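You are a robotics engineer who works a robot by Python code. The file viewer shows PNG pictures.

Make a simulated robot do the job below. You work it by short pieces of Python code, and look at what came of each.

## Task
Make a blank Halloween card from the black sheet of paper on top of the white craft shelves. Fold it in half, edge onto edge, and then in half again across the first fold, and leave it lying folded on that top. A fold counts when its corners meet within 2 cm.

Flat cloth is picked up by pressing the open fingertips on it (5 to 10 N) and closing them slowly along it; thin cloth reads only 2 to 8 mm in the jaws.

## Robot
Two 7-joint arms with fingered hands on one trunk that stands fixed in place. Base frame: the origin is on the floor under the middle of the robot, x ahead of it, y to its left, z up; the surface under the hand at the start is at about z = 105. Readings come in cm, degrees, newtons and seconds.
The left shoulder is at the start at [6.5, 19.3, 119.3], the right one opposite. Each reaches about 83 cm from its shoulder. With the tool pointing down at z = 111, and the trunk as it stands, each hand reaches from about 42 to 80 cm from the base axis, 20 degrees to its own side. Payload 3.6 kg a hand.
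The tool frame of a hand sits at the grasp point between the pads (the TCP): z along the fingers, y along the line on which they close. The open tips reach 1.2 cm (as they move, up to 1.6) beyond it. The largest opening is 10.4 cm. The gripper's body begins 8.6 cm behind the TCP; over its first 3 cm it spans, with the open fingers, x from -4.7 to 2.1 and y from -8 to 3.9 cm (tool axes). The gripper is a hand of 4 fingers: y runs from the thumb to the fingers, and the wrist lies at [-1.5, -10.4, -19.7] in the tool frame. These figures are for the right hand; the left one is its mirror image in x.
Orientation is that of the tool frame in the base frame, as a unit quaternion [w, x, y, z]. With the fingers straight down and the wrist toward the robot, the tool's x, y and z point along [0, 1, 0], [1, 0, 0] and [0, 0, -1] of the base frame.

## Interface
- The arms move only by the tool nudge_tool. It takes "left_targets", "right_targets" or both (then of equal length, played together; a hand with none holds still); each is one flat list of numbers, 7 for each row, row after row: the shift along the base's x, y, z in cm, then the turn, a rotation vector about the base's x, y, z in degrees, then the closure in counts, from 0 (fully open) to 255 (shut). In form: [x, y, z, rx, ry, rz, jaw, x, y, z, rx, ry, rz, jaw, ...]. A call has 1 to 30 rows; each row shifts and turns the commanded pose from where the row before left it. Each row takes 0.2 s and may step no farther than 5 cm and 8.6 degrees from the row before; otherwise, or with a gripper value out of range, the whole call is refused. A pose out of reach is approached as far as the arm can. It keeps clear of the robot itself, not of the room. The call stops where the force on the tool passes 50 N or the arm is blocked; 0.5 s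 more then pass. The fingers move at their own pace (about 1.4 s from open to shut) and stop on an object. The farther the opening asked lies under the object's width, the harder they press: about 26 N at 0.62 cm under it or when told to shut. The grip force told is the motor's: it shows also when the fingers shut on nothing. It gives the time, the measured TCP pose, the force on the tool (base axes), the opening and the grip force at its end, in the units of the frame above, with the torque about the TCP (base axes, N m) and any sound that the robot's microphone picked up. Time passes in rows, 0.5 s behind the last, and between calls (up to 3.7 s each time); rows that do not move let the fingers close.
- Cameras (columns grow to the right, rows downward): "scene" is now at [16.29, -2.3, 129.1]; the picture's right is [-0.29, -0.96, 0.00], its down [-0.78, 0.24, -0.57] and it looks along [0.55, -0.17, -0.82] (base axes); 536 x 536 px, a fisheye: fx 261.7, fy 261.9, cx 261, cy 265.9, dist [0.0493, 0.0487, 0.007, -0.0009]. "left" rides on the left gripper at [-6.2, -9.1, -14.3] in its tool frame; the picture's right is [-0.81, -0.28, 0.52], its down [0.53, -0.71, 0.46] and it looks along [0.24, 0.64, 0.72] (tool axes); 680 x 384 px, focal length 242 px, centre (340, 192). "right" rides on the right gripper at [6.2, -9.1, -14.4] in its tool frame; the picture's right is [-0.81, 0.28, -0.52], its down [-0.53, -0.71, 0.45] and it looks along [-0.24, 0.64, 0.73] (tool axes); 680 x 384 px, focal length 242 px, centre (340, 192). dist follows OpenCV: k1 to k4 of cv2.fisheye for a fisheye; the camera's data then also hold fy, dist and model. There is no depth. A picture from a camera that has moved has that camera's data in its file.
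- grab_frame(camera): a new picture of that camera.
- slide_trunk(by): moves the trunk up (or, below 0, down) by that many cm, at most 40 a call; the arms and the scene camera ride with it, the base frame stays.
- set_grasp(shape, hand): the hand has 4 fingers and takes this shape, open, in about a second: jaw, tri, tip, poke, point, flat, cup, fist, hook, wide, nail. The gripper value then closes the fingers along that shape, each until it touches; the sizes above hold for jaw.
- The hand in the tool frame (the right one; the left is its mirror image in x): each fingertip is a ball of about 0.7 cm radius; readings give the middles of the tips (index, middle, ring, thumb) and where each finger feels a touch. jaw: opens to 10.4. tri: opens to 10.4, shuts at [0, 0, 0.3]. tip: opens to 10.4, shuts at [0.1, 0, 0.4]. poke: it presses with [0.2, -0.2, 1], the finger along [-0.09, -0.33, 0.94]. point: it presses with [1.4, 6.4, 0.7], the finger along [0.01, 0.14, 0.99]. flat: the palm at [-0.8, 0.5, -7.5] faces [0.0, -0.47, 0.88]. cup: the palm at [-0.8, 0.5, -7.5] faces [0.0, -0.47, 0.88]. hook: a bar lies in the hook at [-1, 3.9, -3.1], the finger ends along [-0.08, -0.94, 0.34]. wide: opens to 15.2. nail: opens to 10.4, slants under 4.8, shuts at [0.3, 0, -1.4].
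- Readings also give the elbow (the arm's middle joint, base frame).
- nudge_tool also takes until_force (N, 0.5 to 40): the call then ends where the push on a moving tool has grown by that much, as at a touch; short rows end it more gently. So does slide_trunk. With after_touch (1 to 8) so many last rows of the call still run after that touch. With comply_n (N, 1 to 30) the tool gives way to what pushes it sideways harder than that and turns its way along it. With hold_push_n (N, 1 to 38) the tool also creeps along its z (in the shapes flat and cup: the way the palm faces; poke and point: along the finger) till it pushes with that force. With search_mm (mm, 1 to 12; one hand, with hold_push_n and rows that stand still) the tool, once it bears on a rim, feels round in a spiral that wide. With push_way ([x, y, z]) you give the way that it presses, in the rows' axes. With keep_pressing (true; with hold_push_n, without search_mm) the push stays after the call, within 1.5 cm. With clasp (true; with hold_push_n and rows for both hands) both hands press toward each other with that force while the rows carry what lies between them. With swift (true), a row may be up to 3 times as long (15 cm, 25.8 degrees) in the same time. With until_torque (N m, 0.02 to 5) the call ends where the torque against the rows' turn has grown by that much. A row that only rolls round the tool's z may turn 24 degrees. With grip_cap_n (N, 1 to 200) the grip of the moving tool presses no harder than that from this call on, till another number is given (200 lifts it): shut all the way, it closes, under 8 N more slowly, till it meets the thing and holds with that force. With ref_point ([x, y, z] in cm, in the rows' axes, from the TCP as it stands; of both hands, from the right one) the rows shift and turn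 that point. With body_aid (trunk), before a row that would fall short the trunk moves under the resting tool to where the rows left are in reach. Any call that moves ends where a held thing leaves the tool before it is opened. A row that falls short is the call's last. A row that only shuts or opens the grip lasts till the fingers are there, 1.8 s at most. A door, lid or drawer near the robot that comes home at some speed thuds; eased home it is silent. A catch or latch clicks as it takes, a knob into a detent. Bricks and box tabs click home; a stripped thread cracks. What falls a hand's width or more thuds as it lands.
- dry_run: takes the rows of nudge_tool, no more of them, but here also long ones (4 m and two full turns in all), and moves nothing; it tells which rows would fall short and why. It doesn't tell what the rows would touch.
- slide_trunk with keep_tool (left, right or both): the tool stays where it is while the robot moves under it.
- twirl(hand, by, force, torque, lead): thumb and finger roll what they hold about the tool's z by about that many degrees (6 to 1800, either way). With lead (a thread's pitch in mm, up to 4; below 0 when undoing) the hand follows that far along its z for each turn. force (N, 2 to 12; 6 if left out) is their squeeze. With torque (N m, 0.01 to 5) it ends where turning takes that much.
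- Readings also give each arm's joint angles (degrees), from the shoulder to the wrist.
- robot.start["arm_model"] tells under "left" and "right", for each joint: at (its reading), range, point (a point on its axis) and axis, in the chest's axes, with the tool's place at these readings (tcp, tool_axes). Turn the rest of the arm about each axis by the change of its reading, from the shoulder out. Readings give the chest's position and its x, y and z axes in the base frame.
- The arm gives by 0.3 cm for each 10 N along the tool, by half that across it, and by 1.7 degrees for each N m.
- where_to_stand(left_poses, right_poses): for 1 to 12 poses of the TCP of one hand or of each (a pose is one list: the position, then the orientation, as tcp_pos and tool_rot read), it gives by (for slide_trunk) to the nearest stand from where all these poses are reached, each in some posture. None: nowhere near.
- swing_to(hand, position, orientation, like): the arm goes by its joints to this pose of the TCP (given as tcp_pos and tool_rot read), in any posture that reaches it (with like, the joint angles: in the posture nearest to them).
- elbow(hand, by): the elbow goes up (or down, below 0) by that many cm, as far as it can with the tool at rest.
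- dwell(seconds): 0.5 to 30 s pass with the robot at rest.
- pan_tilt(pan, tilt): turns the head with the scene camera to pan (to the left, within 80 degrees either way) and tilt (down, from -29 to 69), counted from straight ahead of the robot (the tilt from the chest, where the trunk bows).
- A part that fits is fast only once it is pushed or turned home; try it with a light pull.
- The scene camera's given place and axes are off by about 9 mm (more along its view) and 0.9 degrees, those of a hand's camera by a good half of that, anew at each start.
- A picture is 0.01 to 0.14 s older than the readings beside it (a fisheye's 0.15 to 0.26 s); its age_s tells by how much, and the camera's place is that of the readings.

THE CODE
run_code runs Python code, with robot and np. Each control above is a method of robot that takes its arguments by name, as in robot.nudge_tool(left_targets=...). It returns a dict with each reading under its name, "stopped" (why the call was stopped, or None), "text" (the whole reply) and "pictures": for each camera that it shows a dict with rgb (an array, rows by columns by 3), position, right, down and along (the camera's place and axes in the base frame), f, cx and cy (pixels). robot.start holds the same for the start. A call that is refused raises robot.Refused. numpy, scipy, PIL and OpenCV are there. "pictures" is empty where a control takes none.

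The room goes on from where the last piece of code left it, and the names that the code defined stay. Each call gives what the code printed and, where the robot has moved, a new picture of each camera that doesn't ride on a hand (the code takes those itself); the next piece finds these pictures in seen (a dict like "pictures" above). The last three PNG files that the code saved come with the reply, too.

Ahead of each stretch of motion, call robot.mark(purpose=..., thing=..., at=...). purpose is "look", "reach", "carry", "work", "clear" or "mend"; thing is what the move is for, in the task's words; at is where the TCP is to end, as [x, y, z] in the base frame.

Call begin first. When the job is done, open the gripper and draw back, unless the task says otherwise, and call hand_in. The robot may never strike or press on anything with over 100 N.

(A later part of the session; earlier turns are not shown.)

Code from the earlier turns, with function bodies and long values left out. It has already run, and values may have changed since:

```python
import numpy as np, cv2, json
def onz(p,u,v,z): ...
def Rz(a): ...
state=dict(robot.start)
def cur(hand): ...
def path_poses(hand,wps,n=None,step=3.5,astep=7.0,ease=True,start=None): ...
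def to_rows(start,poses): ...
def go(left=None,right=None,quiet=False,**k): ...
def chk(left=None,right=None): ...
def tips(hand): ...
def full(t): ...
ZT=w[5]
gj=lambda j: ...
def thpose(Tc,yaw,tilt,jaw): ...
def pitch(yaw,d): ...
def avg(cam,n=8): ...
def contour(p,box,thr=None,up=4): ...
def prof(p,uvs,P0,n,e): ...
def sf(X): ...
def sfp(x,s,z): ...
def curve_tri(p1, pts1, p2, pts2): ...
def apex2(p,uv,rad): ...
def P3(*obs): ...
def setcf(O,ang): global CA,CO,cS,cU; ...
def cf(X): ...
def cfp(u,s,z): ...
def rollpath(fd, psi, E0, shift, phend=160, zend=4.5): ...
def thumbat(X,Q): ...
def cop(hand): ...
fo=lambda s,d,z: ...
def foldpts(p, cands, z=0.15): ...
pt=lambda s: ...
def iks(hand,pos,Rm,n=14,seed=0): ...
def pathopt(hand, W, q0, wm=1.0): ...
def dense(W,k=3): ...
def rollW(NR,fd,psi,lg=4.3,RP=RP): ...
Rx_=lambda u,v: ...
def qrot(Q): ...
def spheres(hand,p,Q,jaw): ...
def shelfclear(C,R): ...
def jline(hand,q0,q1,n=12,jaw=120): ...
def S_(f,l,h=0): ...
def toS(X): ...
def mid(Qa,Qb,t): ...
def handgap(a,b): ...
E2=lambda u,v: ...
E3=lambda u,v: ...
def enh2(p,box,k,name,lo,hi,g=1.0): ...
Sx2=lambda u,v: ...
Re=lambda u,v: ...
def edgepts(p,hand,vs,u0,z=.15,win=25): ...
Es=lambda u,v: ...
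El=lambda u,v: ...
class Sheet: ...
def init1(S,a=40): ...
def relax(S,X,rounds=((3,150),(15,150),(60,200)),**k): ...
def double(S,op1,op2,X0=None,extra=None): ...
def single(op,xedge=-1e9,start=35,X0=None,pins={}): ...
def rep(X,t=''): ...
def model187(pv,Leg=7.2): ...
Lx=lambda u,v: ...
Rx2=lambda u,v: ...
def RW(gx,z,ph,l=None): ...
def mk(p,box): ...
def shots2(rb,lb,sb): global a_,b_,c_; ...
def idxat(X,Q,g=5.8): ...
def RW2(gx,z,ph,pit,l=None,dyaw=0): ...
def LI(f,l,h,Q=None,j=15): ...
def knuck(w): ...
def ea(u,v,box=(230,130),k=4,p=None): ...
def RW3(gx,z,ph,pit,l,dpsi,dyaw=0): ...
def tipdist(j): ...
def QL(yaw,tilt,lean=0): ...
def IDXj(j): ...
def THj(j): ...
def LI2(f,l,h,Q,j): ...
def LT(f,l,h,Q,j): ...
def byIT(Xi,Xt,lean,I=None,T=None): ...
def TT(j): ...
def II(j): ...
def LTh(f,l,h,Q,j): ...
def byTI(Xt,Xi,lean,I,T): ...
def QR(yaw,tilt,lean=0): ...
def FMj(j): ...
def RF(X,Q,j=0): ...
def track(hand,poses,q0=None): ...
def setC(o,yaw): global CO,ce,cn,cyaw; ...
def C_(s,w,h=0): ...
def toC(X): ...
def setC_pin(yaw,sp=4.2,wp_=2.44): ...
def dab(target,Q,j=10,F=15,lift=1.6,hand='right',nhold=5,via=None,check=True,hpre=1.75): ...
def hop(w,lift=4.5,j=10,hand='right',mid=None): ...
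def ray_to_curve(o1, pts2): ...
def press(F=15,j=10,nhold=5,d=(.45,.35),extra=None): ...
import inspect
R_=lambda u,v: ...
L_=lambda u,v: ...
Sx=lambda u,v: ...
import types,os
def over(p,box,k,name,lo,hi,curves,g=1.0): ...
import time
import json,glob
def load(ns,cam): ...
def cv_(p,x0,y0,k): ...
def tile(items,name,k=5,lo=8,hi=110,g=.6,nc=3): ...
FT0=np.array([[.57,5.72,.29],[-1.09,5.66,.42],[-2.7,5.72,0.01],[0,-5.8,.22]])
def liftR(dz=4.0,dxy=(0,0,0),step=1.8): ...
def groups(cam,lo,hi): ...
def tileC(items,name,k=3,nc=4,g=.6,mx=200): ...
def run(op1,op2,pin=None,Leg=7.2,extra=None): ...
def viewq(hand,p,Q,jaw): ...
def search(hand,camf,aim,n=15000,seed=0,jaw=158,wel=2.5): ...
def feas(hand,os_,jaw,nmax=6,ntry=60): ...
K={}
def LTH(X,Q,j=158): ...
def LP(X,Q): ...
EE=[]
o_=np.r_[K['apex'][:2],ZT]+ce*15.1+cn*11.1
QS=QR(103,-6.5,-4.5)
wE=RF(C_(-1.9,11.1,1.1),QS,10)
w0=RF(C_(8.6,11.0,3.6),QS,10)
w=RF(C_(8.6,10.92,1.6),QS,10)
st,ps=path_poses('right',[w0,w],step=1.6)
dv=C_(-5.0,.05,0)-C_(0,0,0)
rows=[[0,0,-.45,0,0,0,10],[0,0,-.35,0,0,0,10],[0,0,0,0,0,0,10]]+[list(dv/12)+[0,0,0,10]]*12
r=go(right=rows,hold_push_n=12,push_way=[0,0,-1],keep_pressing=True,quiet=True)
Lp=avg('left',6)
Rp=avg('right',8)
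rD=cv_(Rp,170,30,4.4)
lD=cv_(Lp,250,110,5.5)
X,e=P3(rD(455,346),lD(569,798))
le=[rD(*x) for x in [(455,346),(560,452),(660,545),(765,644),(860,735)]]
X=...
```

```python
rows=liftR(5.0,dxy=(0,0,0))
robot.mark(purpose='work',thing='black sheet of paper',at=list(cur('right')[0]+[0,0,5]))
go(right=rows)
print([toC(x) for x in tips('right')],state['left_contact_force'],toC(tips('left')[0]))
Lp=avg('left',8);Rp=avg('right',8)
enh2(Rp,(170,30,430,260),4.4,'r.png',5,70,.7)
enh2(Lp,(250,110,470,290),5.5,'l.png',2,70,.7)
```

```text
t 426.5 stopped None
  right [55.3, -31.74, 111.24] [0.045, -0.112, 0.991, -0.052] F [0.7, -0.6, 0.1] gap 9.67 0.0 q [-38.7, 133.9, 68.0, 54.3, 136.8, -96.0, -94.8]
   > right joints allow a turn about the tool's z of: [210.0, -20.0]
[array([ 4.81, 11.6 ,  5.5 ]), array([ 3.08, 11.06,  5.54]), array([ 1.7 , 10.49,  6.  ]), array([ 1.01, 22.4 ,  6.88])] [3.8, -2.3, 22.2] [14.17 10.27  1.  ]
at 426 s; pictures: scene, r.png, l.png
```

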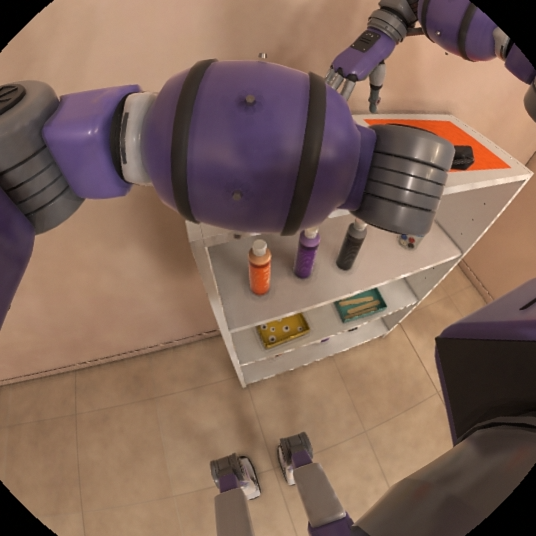

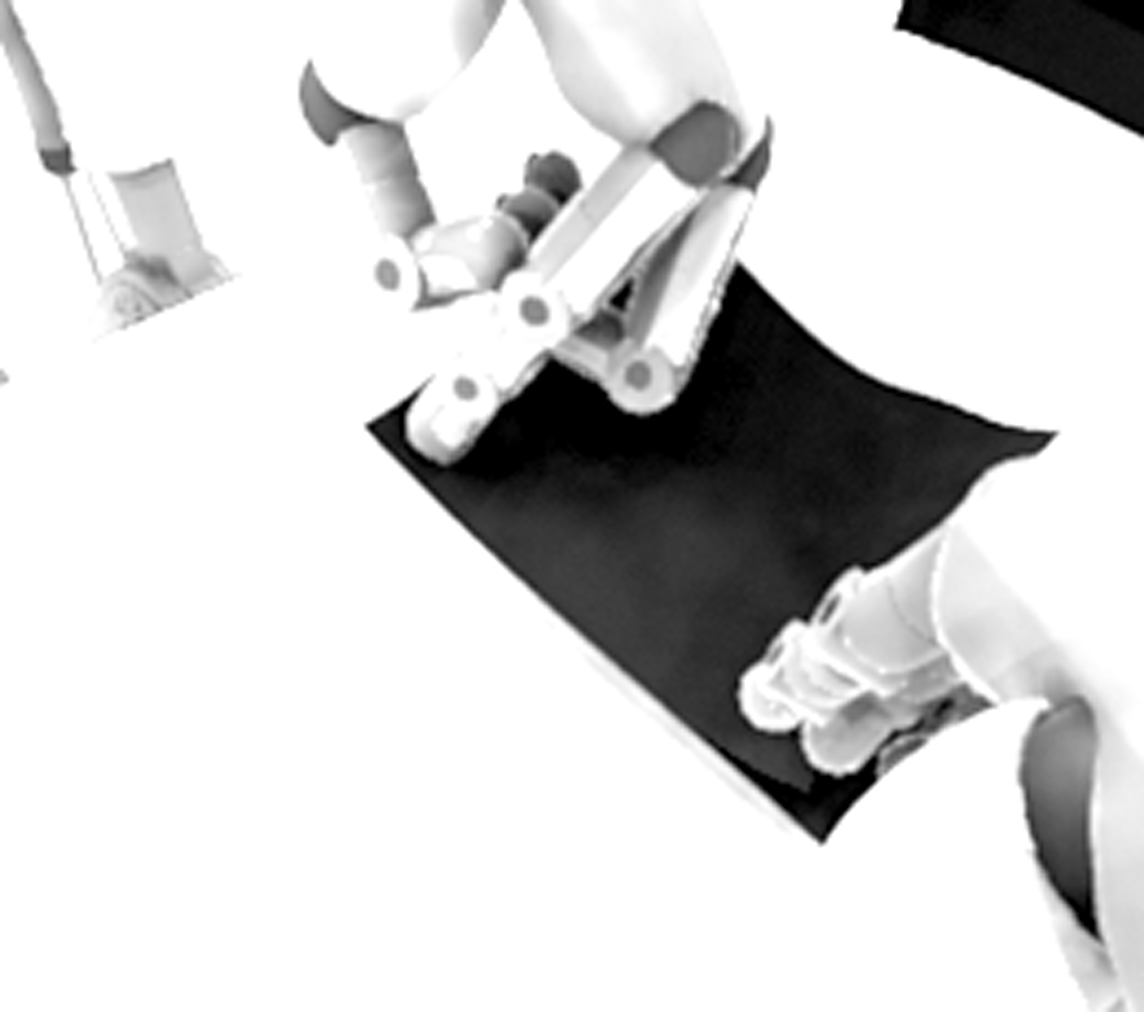

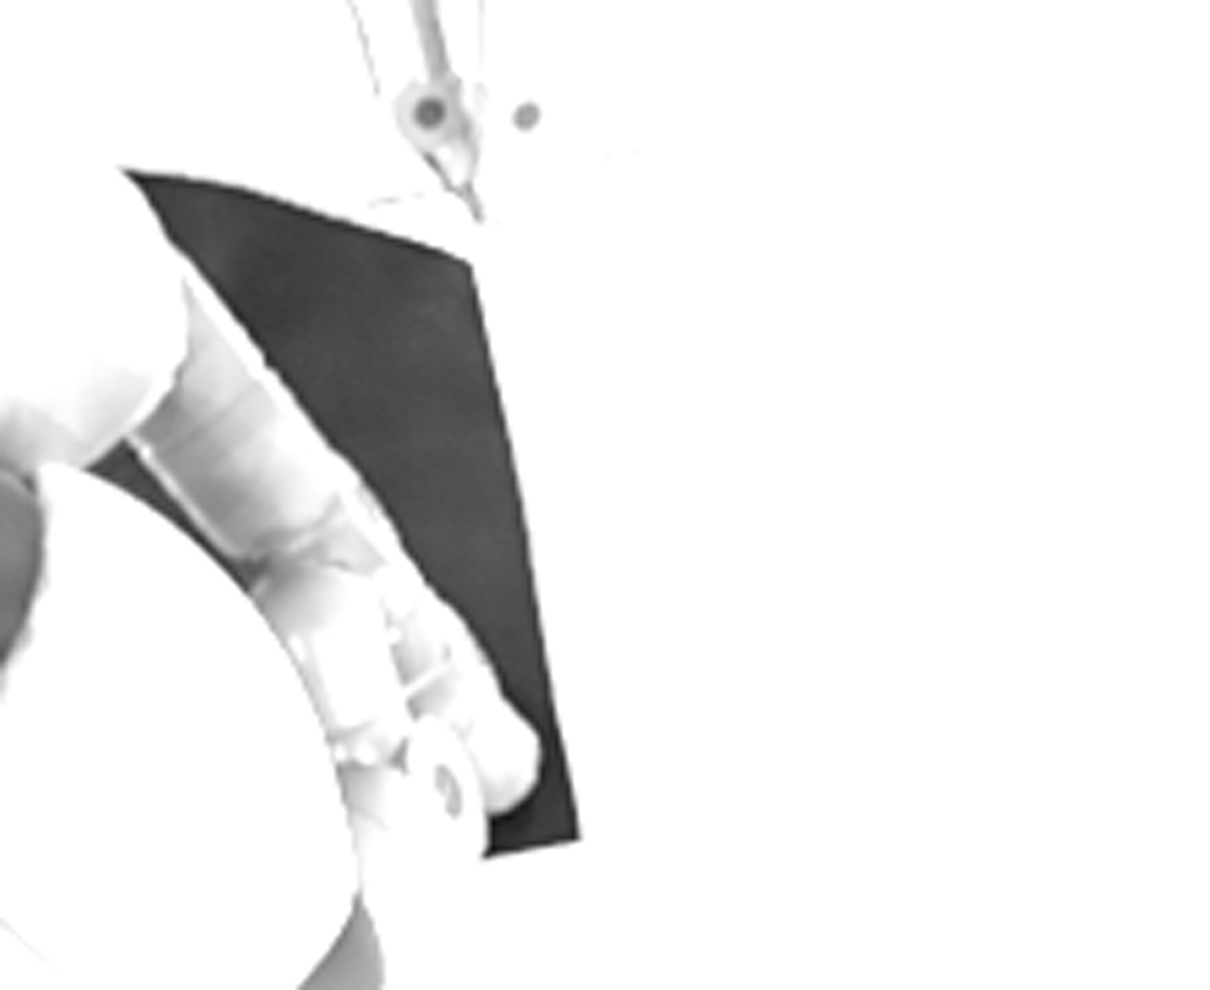

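```python
rD=cv_(Rp,170,30,4.4); lD=cv_(Lp,250,110,5.5)
X,e=P3(rD(365,425),lD(581,839)); K['apex']=X; print('apex',toC(X),e)
X,e=P3(rD(812,790),lD(471,264)); K['tFR']=X; print('tFR',toC(X),e,np.linalg.norm(X-K['apex']))
le=[rD(*x) for x in [(365,425),(470,530),(570,620),(670,705),(750,775),(822,843)]]
for x in [(560,740),(545,640),(528,540),(510,440),(492,350)]:
    X,d=ray_to_curve(lD(*x),le); print(toC(X),d)
print('lFR',[ (toC(onz(*rD(822,843),ZT+h)),np.linalg.norm(onz(*rD(822,843),ZT+h)-K['apex']).round(2)) for h in (.5,1,1.5,2)])
print('c4',[toC(onz(*rD(1059,431),ZT+h)) for h in (5,6,7,8)])
enh2(Rp,(245,115,385,230),9,'r.png',8,36,1)
```

```text
apex [15.25 11.33 -0.13] [0.07, 0.07]
tFR [ 2.06 10.38  2.75] [0.14, 0.14] 13.54228058843481
[13.06 11.07 -0.32] 0.02
[10.96 10.97 -0.1 ] 0.06
[ 8.6  10.83  0.26] 0.06
[ 5.87 10.65  0.74] 0.01
[ 2.76 10.4   1.16] 0.05
lFR [(array([0.35, 9.62, 0.5 ]), np.float64(15.02)), (array([ 0.52, 10.  ,  1.  ]), np.float64(14.84)), (array([ 0.69, 10.39,  1.5 ]), np.float64(14.69)), (array([ 0.86, 10.77,  2.  ]), np.float64(14.56))]
c4 [array([ 3.97, -3.83,  5.  ]), array([ 4.19, -2.06,  6.  ]), array([ 4.41, -0.28,  7.  ]), array([4.63, 1.5 , 8.  ])]
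at 426 s; pictures: r.png
```

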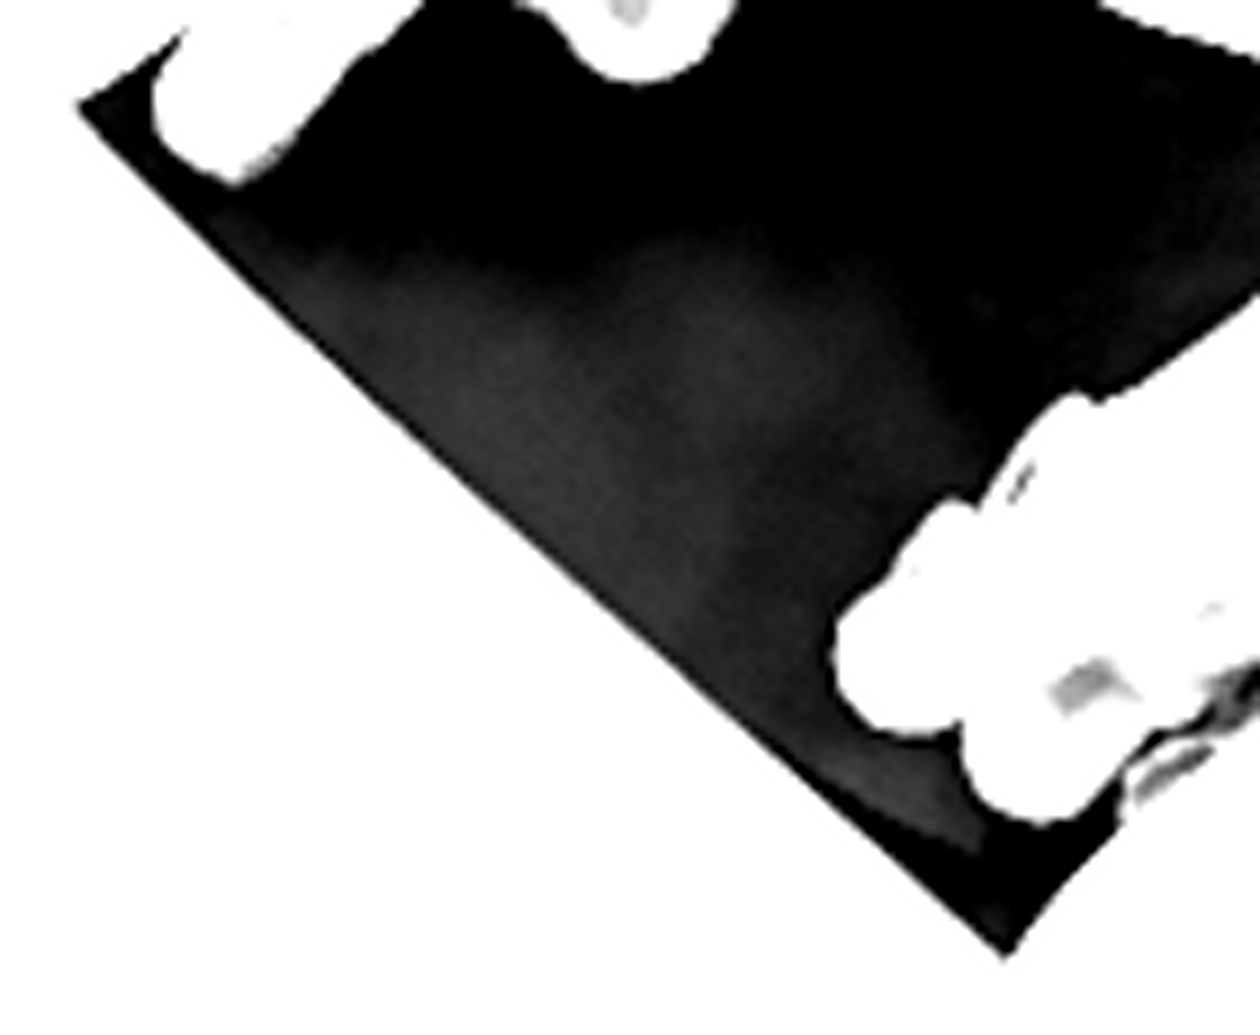

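```python
fl=sorted(glob.glob('pics/*.json'),key=lambda f:int(os.path.basename(f).split('_')[0]))
gr=groups('right',1600,9999); print([(g[0],g[1][0],len(g[1])) for g in gr])
g=[g for g in gr if len(g[1])>=8][-3]; Rb=load(g[1],'right'); print(g)
enh2(Rb,(270,115,410,230),9,'re.png',8,36,1)
```

```text
[([45.14, -34.42, 120.47], 1608, 1), ([45.72, -33.61, 124.27], 1614, 1), ([45.72, -33.61, 124.27], 1650, 16), ([45.71, -32.06, 121.17], 1670, 1), ([45.39, -33.84, 121.41], 1675, 1), ([47.88, -49.04, 116.01], 1713, 16), ([47.79, -48.94, 115.97], 1734, 8), ([47.76, -48.93, 115.95], 1768, 8), ([41.25, -41.16, 126.75], 1786, 8), ([49.54, -40.78, 121.19], 1806, 8), ([49.65, -40.76, 126.11], 1824, 8)]
[[41.25, -41.16, 126.75], [1786, 1787, 1788, 1789, 1790, 1791, 1792, 1793]]
at 426 s; pictures: re.png
```

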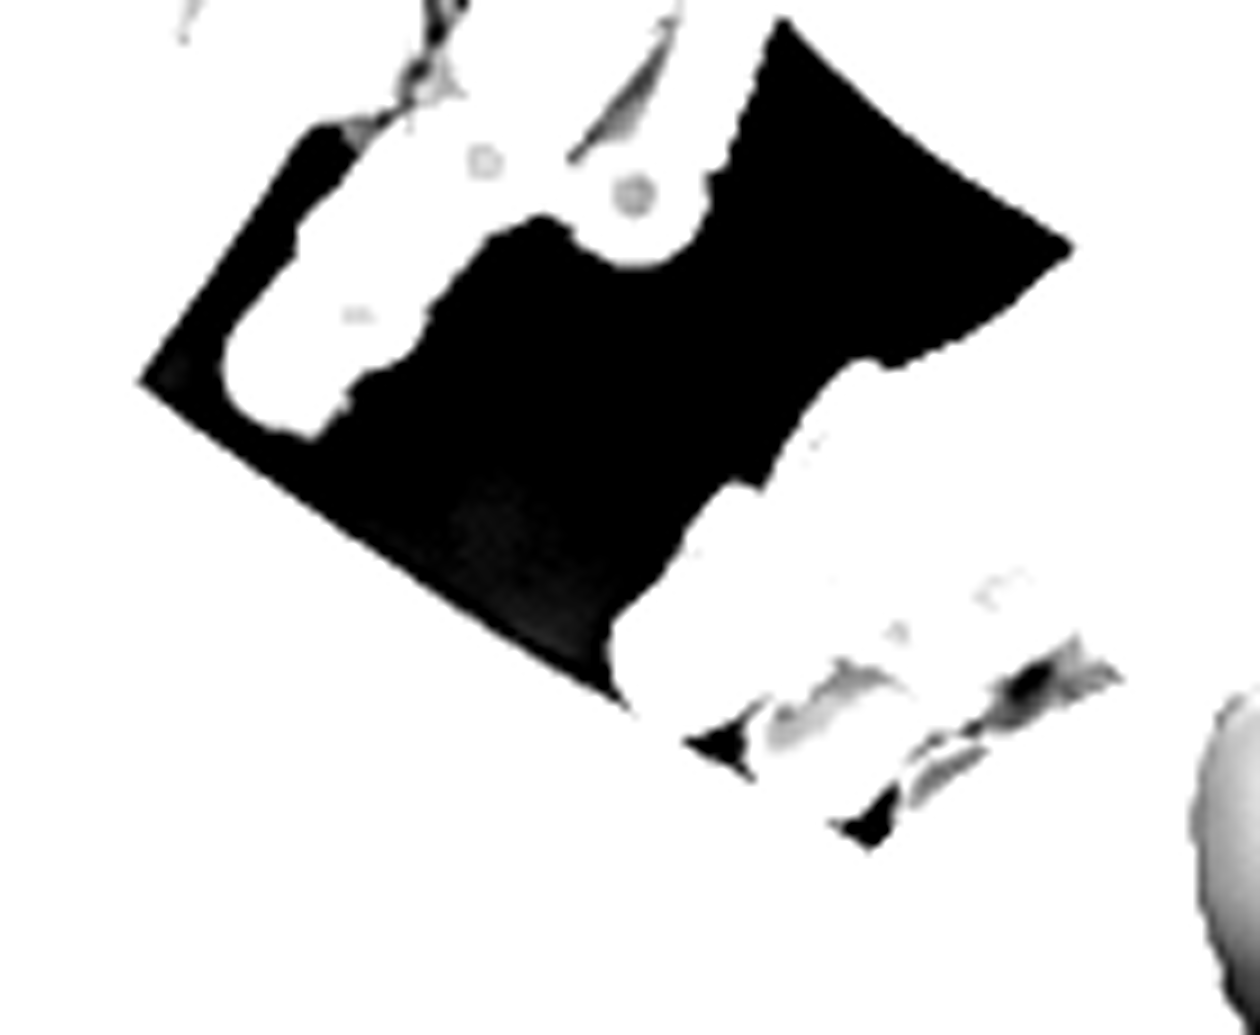

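```python
src=inspect.getsource(Sheet.__init__).replace('30.48','LX').replace('22.86','LY').replace('Leg=7.2','Leg=7.2,LX=30.48,LY=22.86')
import textwrap
ns={}; exec(textwrap.dedent(src),globals(),ns)
class Sheet2(Sheet): pass
Sheet2.__init__=ns['__init__']
src=inspect.getsource(double).replace('def double','def double2').replace('15.24','S.hx*S.nx/2').replace('11.43','S.hy*S.ny/2'); exec(src)
def summ(Cc,Mm,X): return 'c z',Cc[:,2].round(1).tolist(),'maxgap',max(np.linalg.norm(a-b) for a in Cc for b in Cc).round(1),'mid z',Mm[:,2].round(1).tolist(),'midgap',np.linalg.norm(Mm[0]-Mm[1]).round(1),'top',X[:,2].max().round(1)
for op in (80,60):
    S_m=Sheet2(12,16,7.2,22.86,30.48); X,Cc,Mm=double2(S_m,op,op); print('other order',op,*summ(Cc,Mm,X))
for op1,op2 in ((80,80),(80,40),(80,0),(80,-60),(80,-120)):
    S_m=Sheet2(16,12,7.2); X,Cc,Mm=double2(S_m,op1,op2); print(op1,op2,*summ(Cc,Mm,X))
```

```text
Traceback (most recent call last):
  File "code325", line 9, in <module>
    S_m=Sheet2(12,16,7.2,22.86,30.48); X,Cc,Mm=double2(S_m,op,op); print('other order',op,*summ(Cc,Mm,X))
                                               ~~~~~~~^^^^^^^^^^^
  File "code179", line 2, in relax
    for KS,it in rounds: X=S.solve(X,it=it,KS=KS,**k)
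                           ~~~~~~~^^^^^^^^^^^^^^^^^^^
  File "code178", line 61, in solve
    if len(s.pairs): s.contacts(X)
                     ~~~~~~~~~~^^^
  File "code178", line 55, in contacts
    j=w.min(2).argmax(1); wv=w[np.arange(len(U)),j]; k=wv.min(1)>-.6
ValueError: attempt to get argmax of an empty sequence
at 426 s; pictures: none, as the robot has not moved
```

```python
for op in (60,45):
    try:
        S_m=Sheet2(12,16,7.2,22.86,30.48); X,Cc,Mm=double2(S_m,op,op); print('other order',op,*summ(Cc,Mm,X))
    except Exception as e: print('other',op,'stands up')
for op1,op2 in ((80,80),(80,40),(80,0),(80,-60),(80,-120)):
    try:
        S_m=Sheet2(16,12,7.2); X,Cc,Mm=double2(S_m,op1,op2); print(op1,op2,*summ(Cc,Mm,X))
    except Exception as e: print(op1,op2,e)
```

```text
other order 60 c z [-0.0, 0.1, 1.2, 3.7] maxgap 3.8 mid z [0.7, 3.1] midgap 2.4 top 4.0
other order 45 c z [-0.0, 0.0, 0.1, 1.5] maxgap 1.5 mid z [0.5, 1.6] midgap 1.1 top 2.1
80 80 c z [-0.0, 0.4, 0.7, 5.8] maxgap 5.8 mid z [1.1, 4.1] midgap 3.0 top 5.8
80 40 c z [-0.0, 0.3, 0.5, 4.8] maxgap 4.9 mid z [1.0, 3.8] midgap 2.8 top 5.1
80 0 c z [-0.0, 0.3, 0.4, 3.6] maxgap 3.7 mid z [0.9, 3.6] midgap 2.8 top 4.7
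80 -60 c z [-0.0, 0.3, 0.4, 3.4] maxgap 3.5 mid z [0.9, 3.6] midgap 2.7 top 4.6
80 -120 c z [-0.0, 0.4, 0.6, 3.7] maxgap 3.8 mid z [0.8, 3.5] midgap 2.7 top 4.6
at 426 s; pictures: none, as the robot has not moved
```

```python
setC([0,0,ZT],0.6); o_=np.r_[K['apex'][:2],ZT]+ce*15.1+cn*11.1; setC(o_,0.6); print(toC(K['apex']),toC(K['tFR']),toC(tips('left')[0]))
QS=QR(104,-6.5,-4.5)
w0=RF(C_(8.2,10.6,4.2),QS,10); w=RF(C_(8.5,10.5,1.6),QS,10); wE=RF(C_(-1.7,10.65,1.1),QS,10)
st,ps=path_poses('right',[w0,w],step=1.8); rows=to_rows(st,ps)
print(len(rows),full(chk(right=rows+[list(wE[0]-w[0])+[0,0,0,10]])),[toC(w[0]+QS@x) for x in FT0],(spheres('right',*wE)[0][:,0]+spheres('right',*wE)[1]).max(),min(handgap((*cur('left'),255),x)[0] for x in ps))
robot.mark(purpose='work',thing='black sheet of paper',at=list(wE[0]))
go(right=rows,quiet=True)
dv=C_(-6.2,.1,0)-C_(0,0,0)
rows=[[0,0,-.45,0,0,0,10],[0,0,-.35,0,0,0,10],[0,0,0,0,0,0,10]]+[list(dv/15)+[0,0,0,10]]*15
t0_=time.time(); r=go(right=rows,hold_push_n=11,push_way=[0,0,-1],keep_pressing=True,quiet=True); print('wall',time.time()-t0_)
print(r['time'],r['stopped'],state['right_contact_force'],state['left_contact_force'],[toC(x) for x in tips('right')],toC(tips('left')[0]),toC(cop('right')))
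Lp=avg('left',6);Rp=avg('right',8)
enh2(Rp,(170,30,430,260),4.4,'r.png',5,120,.7)
enh2(Lp,(250,110,470,290),5.5,'l.png',2,120,.7)
```

```text
[15.1  11.1  -0.13] [ 1.87 11.09  2.75] [13.94 10.12  1.  ]
7 every row is in reach [array([10.12, 10.91,  1.53]), array([ 8.48, 10.59,  1.54]), array([ 6.98, 10.13,  2.07]), array([ 7.02, 21.93,  2.95])] 66.88859733101057 -0.3
wall 21.09286904335022
432.5 None [-7.7, -0.2, 10.4] [5.4, -0.3, 20.7] [array([ 4.72, 10.87,  1.08]), array([ 2.9 , 10.57,  1.02]), array([1.57, 9.89, 1.58]), array([ 1.31, 21.83,  2.21])] [13.17  9.9   0.91] [ 3.12 10.78  0.2 ]
at 432 s; pictures: scene, r.png, l.png
```

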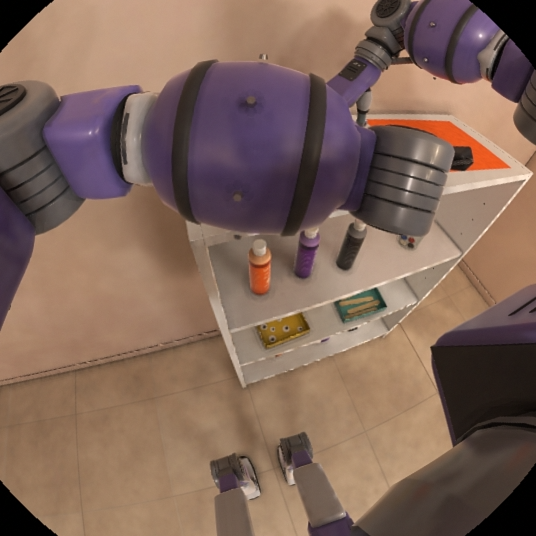

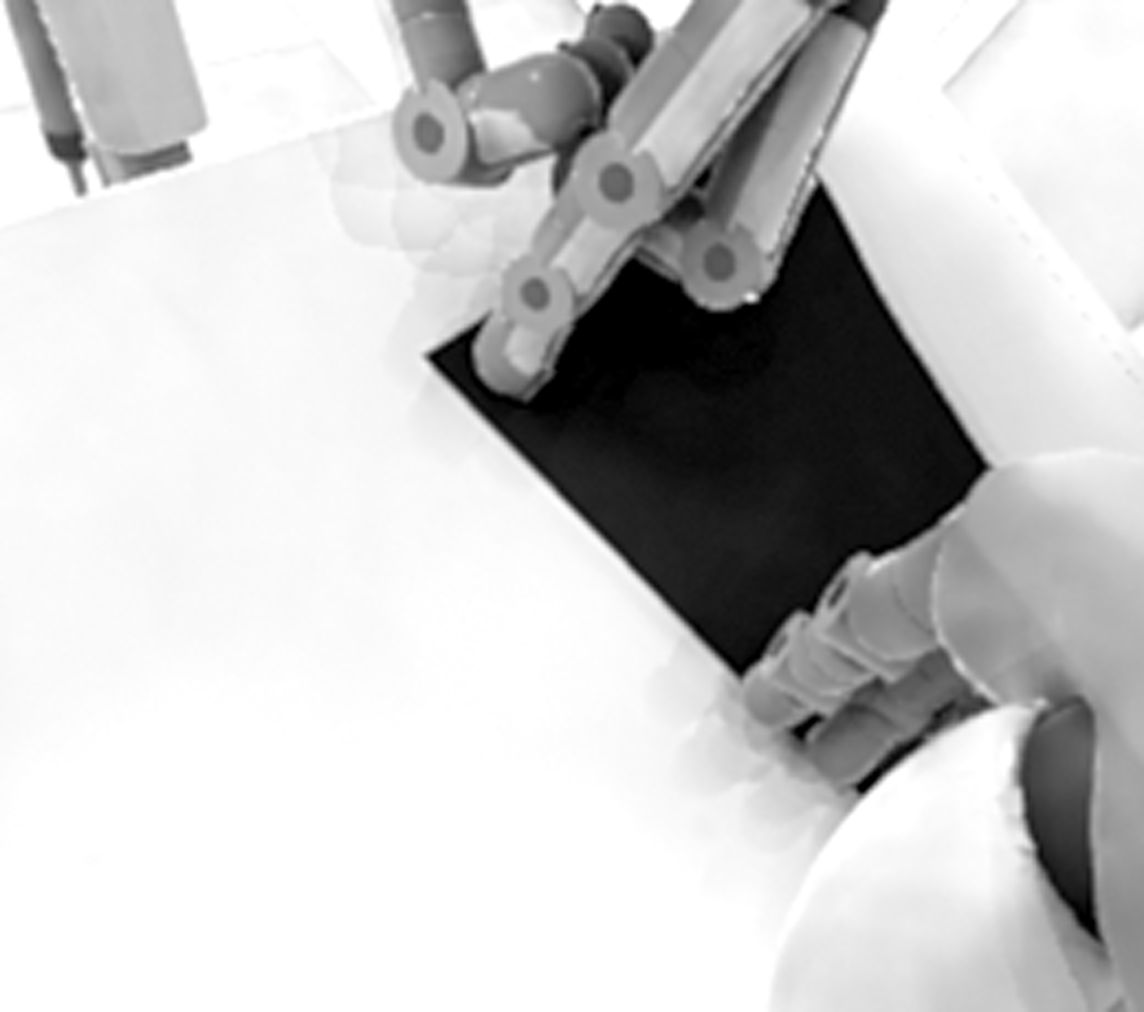

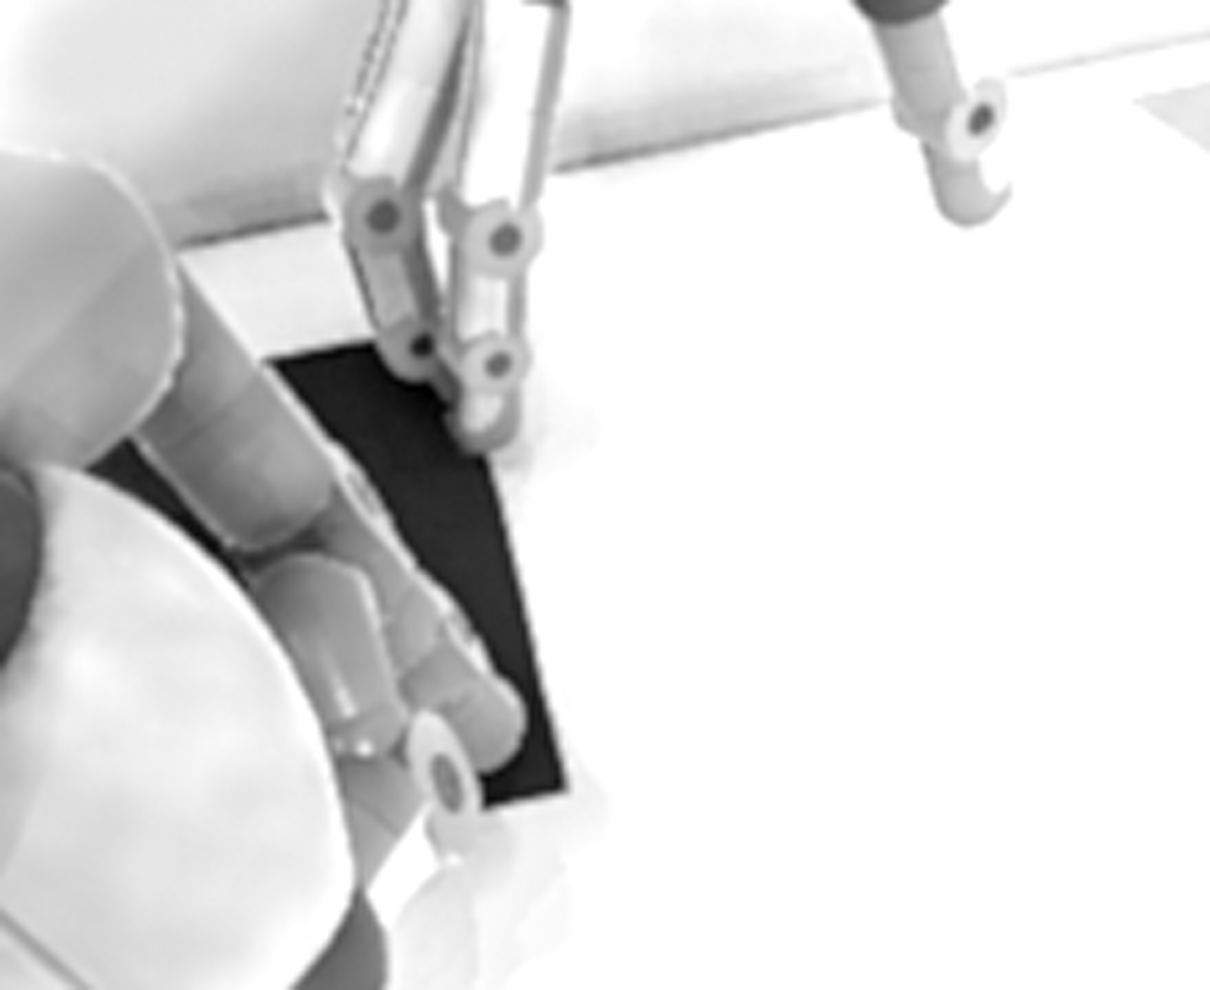

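```python
rD=cv_(Rp,170,30,4.4); lD=cv_(Lp,250,110,5.5)
X,e=P3(rD(423,355),lD(567,792)); print('apex',toC(X),e)
le=[rD(*x) for x in [(423,355),(530,462),(640,573),(740,677),(800,737),(860,795)]]
EE=[]
for x in [(549,720),(528,630),(508,540),(488,456)]:
    X,d=ray_to_curve(lD(*x),le); print(toC(X),d); EE.append(toC(X))
print([toC(onz(*rD(*x),ZT)) for x in [(740,677),(800,737),(860,795)]],[toC(onz(*lD(*x),ZT+.1)) for x in [(265,360),(370,343)]])
dv=C_(-5.6,-.32,0)-C_(0,0,0)
print(full(chk(right=[list(dv/14)+[0,0,0,10]]*14)))
```

```text
apex [14.2  11.01 -0.05] [0.06, 0.06]
[12.51 10.87 -0.16] 0.06
[10.36 10.78 -0.1 ] 0.04
[ 7.79 10.69 -0.02] 0.05
[ 4.72 10.55 -0.02] 0.01
[array([ 5.28, 10.6 ,  0.  ]), array([ 3.45, 10.48,  0.  ]), array([ 1.58, 10.31,  0.  ])] [array([-1.74,  5.55,  0.1 ]), array([-1.46,  8.15,  0.1 ])]
right hand would fall short: row 13 (row 13: joint 2 at its end (1 is at the shoulder); short by 0.6 cm and 0.0 degrees; the last pose is in reach with the trunk moved by -5.0 cm; with body_aid the robot looks for a place from which the rows are in reach)
at 432 s; pictures: scene
```

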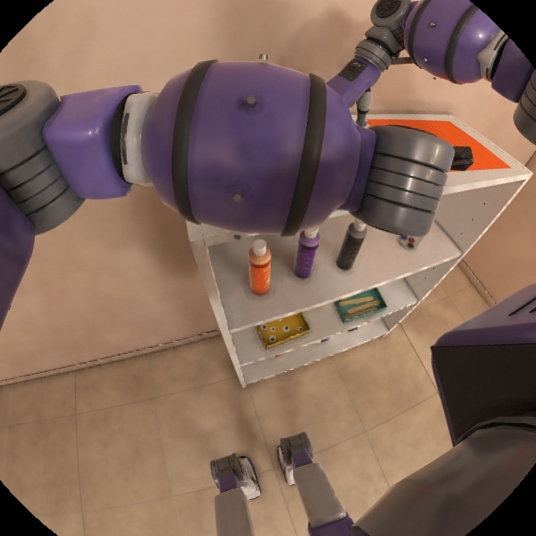

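```python
p,Qc=cur('right'); Xm=p+Qc@FT0[1]; n=13; poses=[]
for i in range(1,n+1):
    u=i/n; Q=Rz(-9*u)@Qc; X=Xm+(C_(-5.3*u,-.42*u,0)-C_(0,0,0)); poses.append((X-Q@FT0[1],Q,10))
rows=to_rows((p,Qc),poses); print(full(chk(right=rows)))
robot.mark(purpose='work',thing='black sheet of paper',at=list(poses[-1][0]))
r=go(right=rows,hold_push_n=11,push_way=[0,0,-1],keep_pressing=True,quiet=True)
print(r['time'],r['stopped'],state['right_contact_force'],state['left_contact_force'],[toC(x) for x in tips('right')],toC(tips('left')[0]),toC(cop('right')))
Lp=avg('left',6);Rp=avg('right',8)
enh2(Rp,(140,10,430,260),4,'r.png',5,100,.7)
enh2(Lp,(250,110,470,290),5.5,'l.png',2,120,.7)
```

```text
every row is in reach
435.6 None [-3.2, -0.4, 9.5] [4.8, 2.0, 20.8] [array([-0.76, 10.09,  1.02]), array([-2.82,  9.92,  1.02]), array([-4.02,  9.65,  1.54]), array([-2.27, 21.46,  2.15])] [13.16  9.89  0.92] [-2.13  9.4   0.2 ]
at 436 s; pictures: scene, r.png, l.png
```

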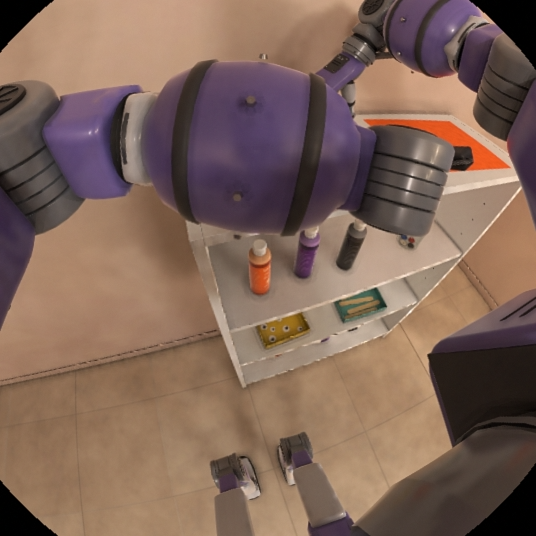

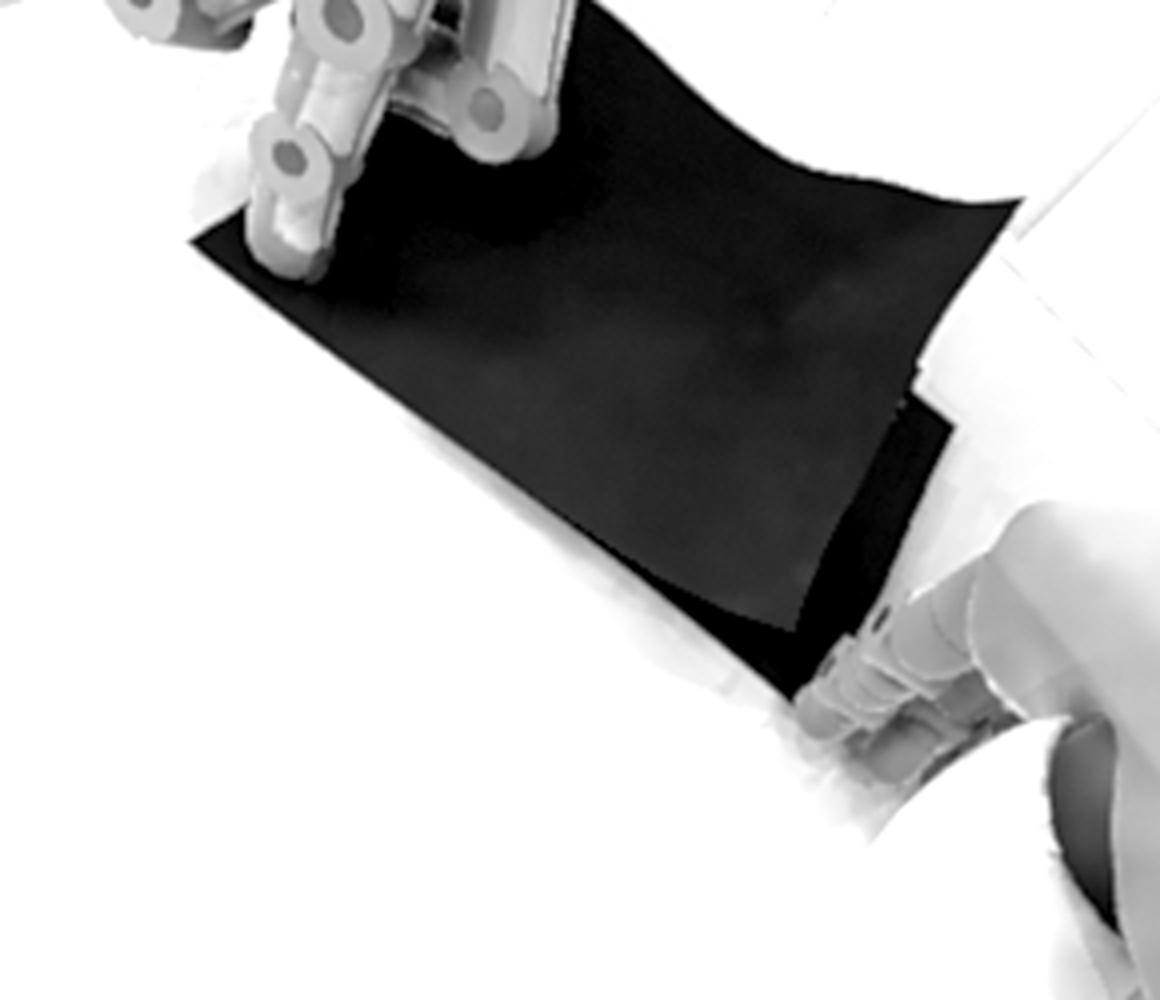

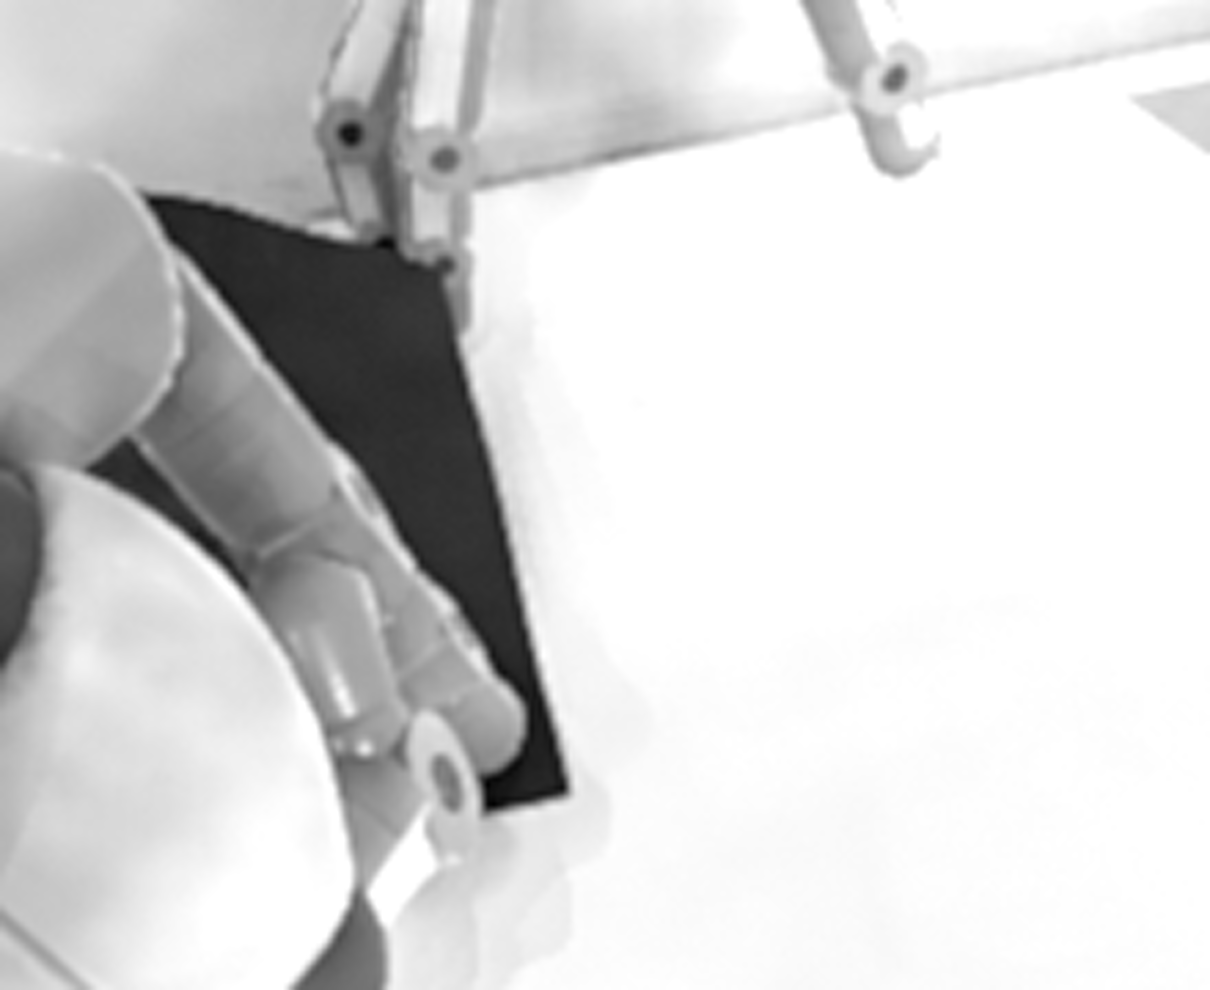

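```python
Lp=avg('left',12);Rp=avg('right',24)
enh2(Rp,(270,45,410,200),7,'r.png',6,34,1)
enh2(Rp,(310,90,390,195),10,'re.png',4,22,1)
rD=cv_(Rp,140,10,4); lD=cv_(Lp,250,110,5.5)
X,e=P3(rD(187,242),lD(569,794)); print('apex',toC(X),e); K['apex']=X
X,e=P3(rD(795,632),lD(440,266)); print('tFR',toC(X),e,np.linalg.norm(X-K['apex']))
le=[rD(*x) for x in [(187,242),(300,327),(400,400),(500,472),(600,543),(660,582),(720,608),(795,632)]]
for x in [(549,720),(528,630),(510,540),(490,450),(468,370),(452,310)]:
    X,d=ray_to_curve(lD(*x),le); print(toC(X),d)
fe=[rD(*x) for x in [(795,632),(810,580),(835,530),(870,470),(900,405),(920,360),(960,290),(1025,197)]]
for x in [(400,255),(330,240),(270,218),(210,202),(150,196)]:
    X,d=ray_to_curve(lD(*x),fe); print('far',toC(X),d)
print('c1/2',[toC(onz(*rD(955,427),ZT+h)) for h in (0,1,2)],'c4',[toC(onz(*rD(1025,197),ZT+h)) for h in (5,6,7)])
```

```text
apex [14.28 10.98  0.04] [0.02, 0.02]
tFR [ 0.98 10.36  2.54] [0.12, 0.12] 13.547952859745815
[12.7  10.86  0.02] 0.04
[10.66 10.77  0.14] 0.06
[ 8.43 10.72  0.4 ] 0.07
[ 5.72 10.63  0.68] 0.07
[ 3.12 10.46  1.14] 0.03
[ 1.67 10.35  1.88] 0.04
far [1.55 9.54 3.28] 0.07
far [1.85 8.26 4.02] 0.23
far [2.12 7.25 4.82] 0.08
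far [2.41 6.26 5.48] 0.26
far [2.67 5.25 5.92] 0.1
c1/2 [array([-0.61, -2.87,  0.  ]), array([-0.29, -1.29,  1.  ]), array([0.03, 0.28, 2.  ])] c4 [array([ 2.54, -5.54,  5.  ]), array([ 2.73, -3.08,  6.  ]), array([ 2.92, -0.63,  7.  ])]
at 436 s; pictures: r.png, re.png
```

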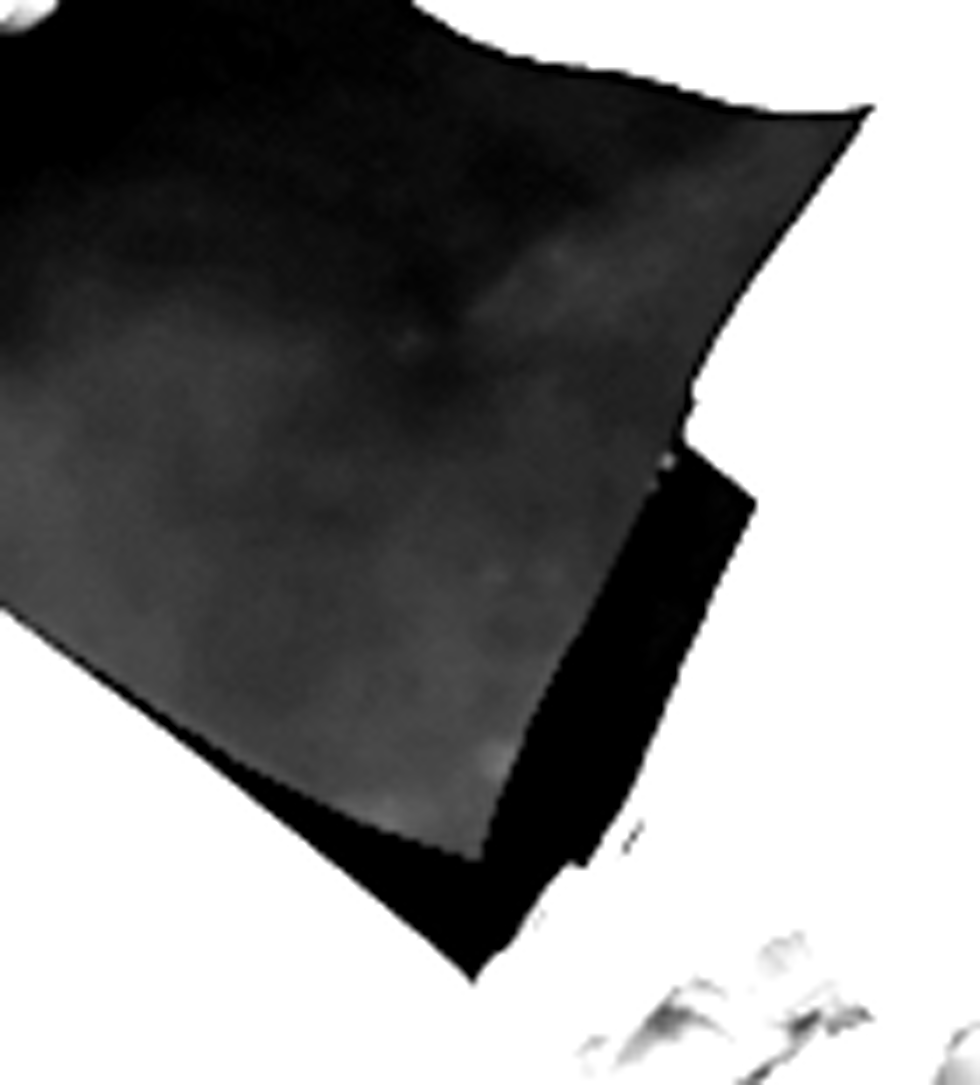

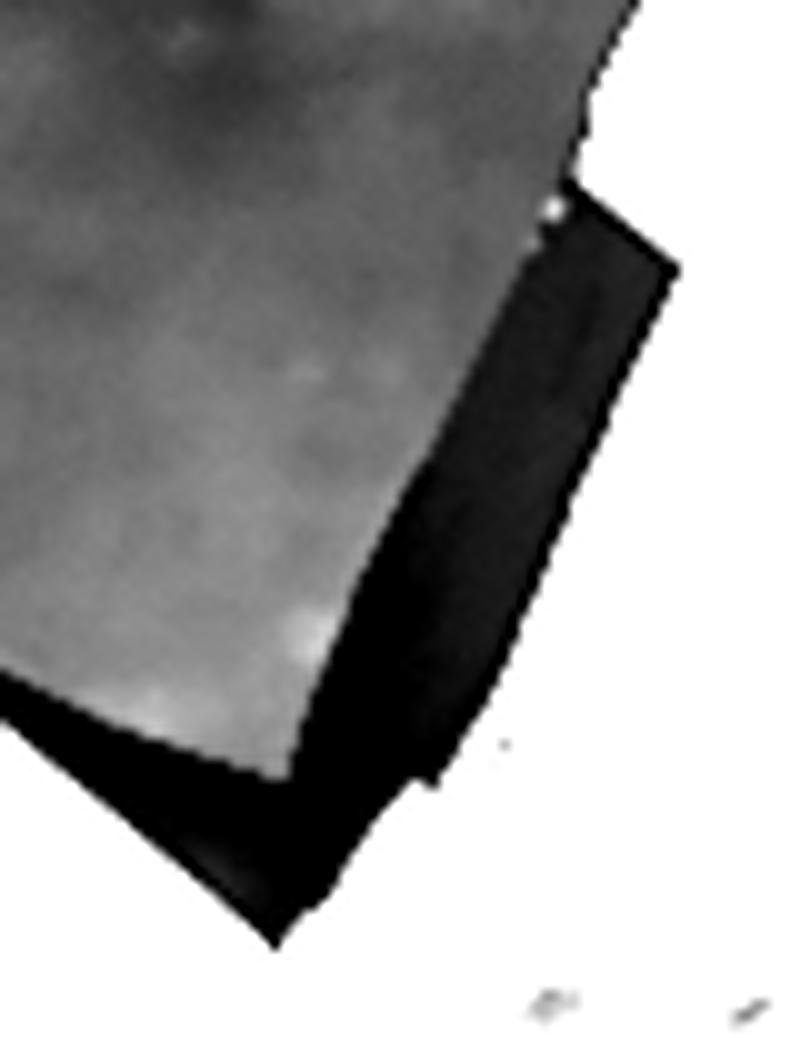

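```python
rows=liftR(3.5,dxy=(0,-2.0,0))
print(full(chk(right=rows)))
robot.mark(purpose='clear',thing='black sheet of paper',at=list(cur('right')[0]+[0,-2,3.5]))
go(right=rows)
Lp=avg('left',12);Rp=avg('right',24)
enh2(Rp,(170,30,400,200),5.5,'r.png',5,40,.8)
enh2(Lp,(250,110,470,290),5.5,'l.png',2,70,.7)
```

```text
every row is in reach
t 437.0 stopped None
  right [60.19, -32.02, 109.93] [0.039, -0.041, 0.997, -0.054] F [-0.2, -0.3, -0.2] gap 9.41 0.1 q [-45.2, 145.7, 67.2, 30.5, 139.1, -97.8, -97.9]
   > right joints allow a turn about the tool's z of: [190.0, 0.0]
at 437 s; pictures: scene, r.png, l.png
```

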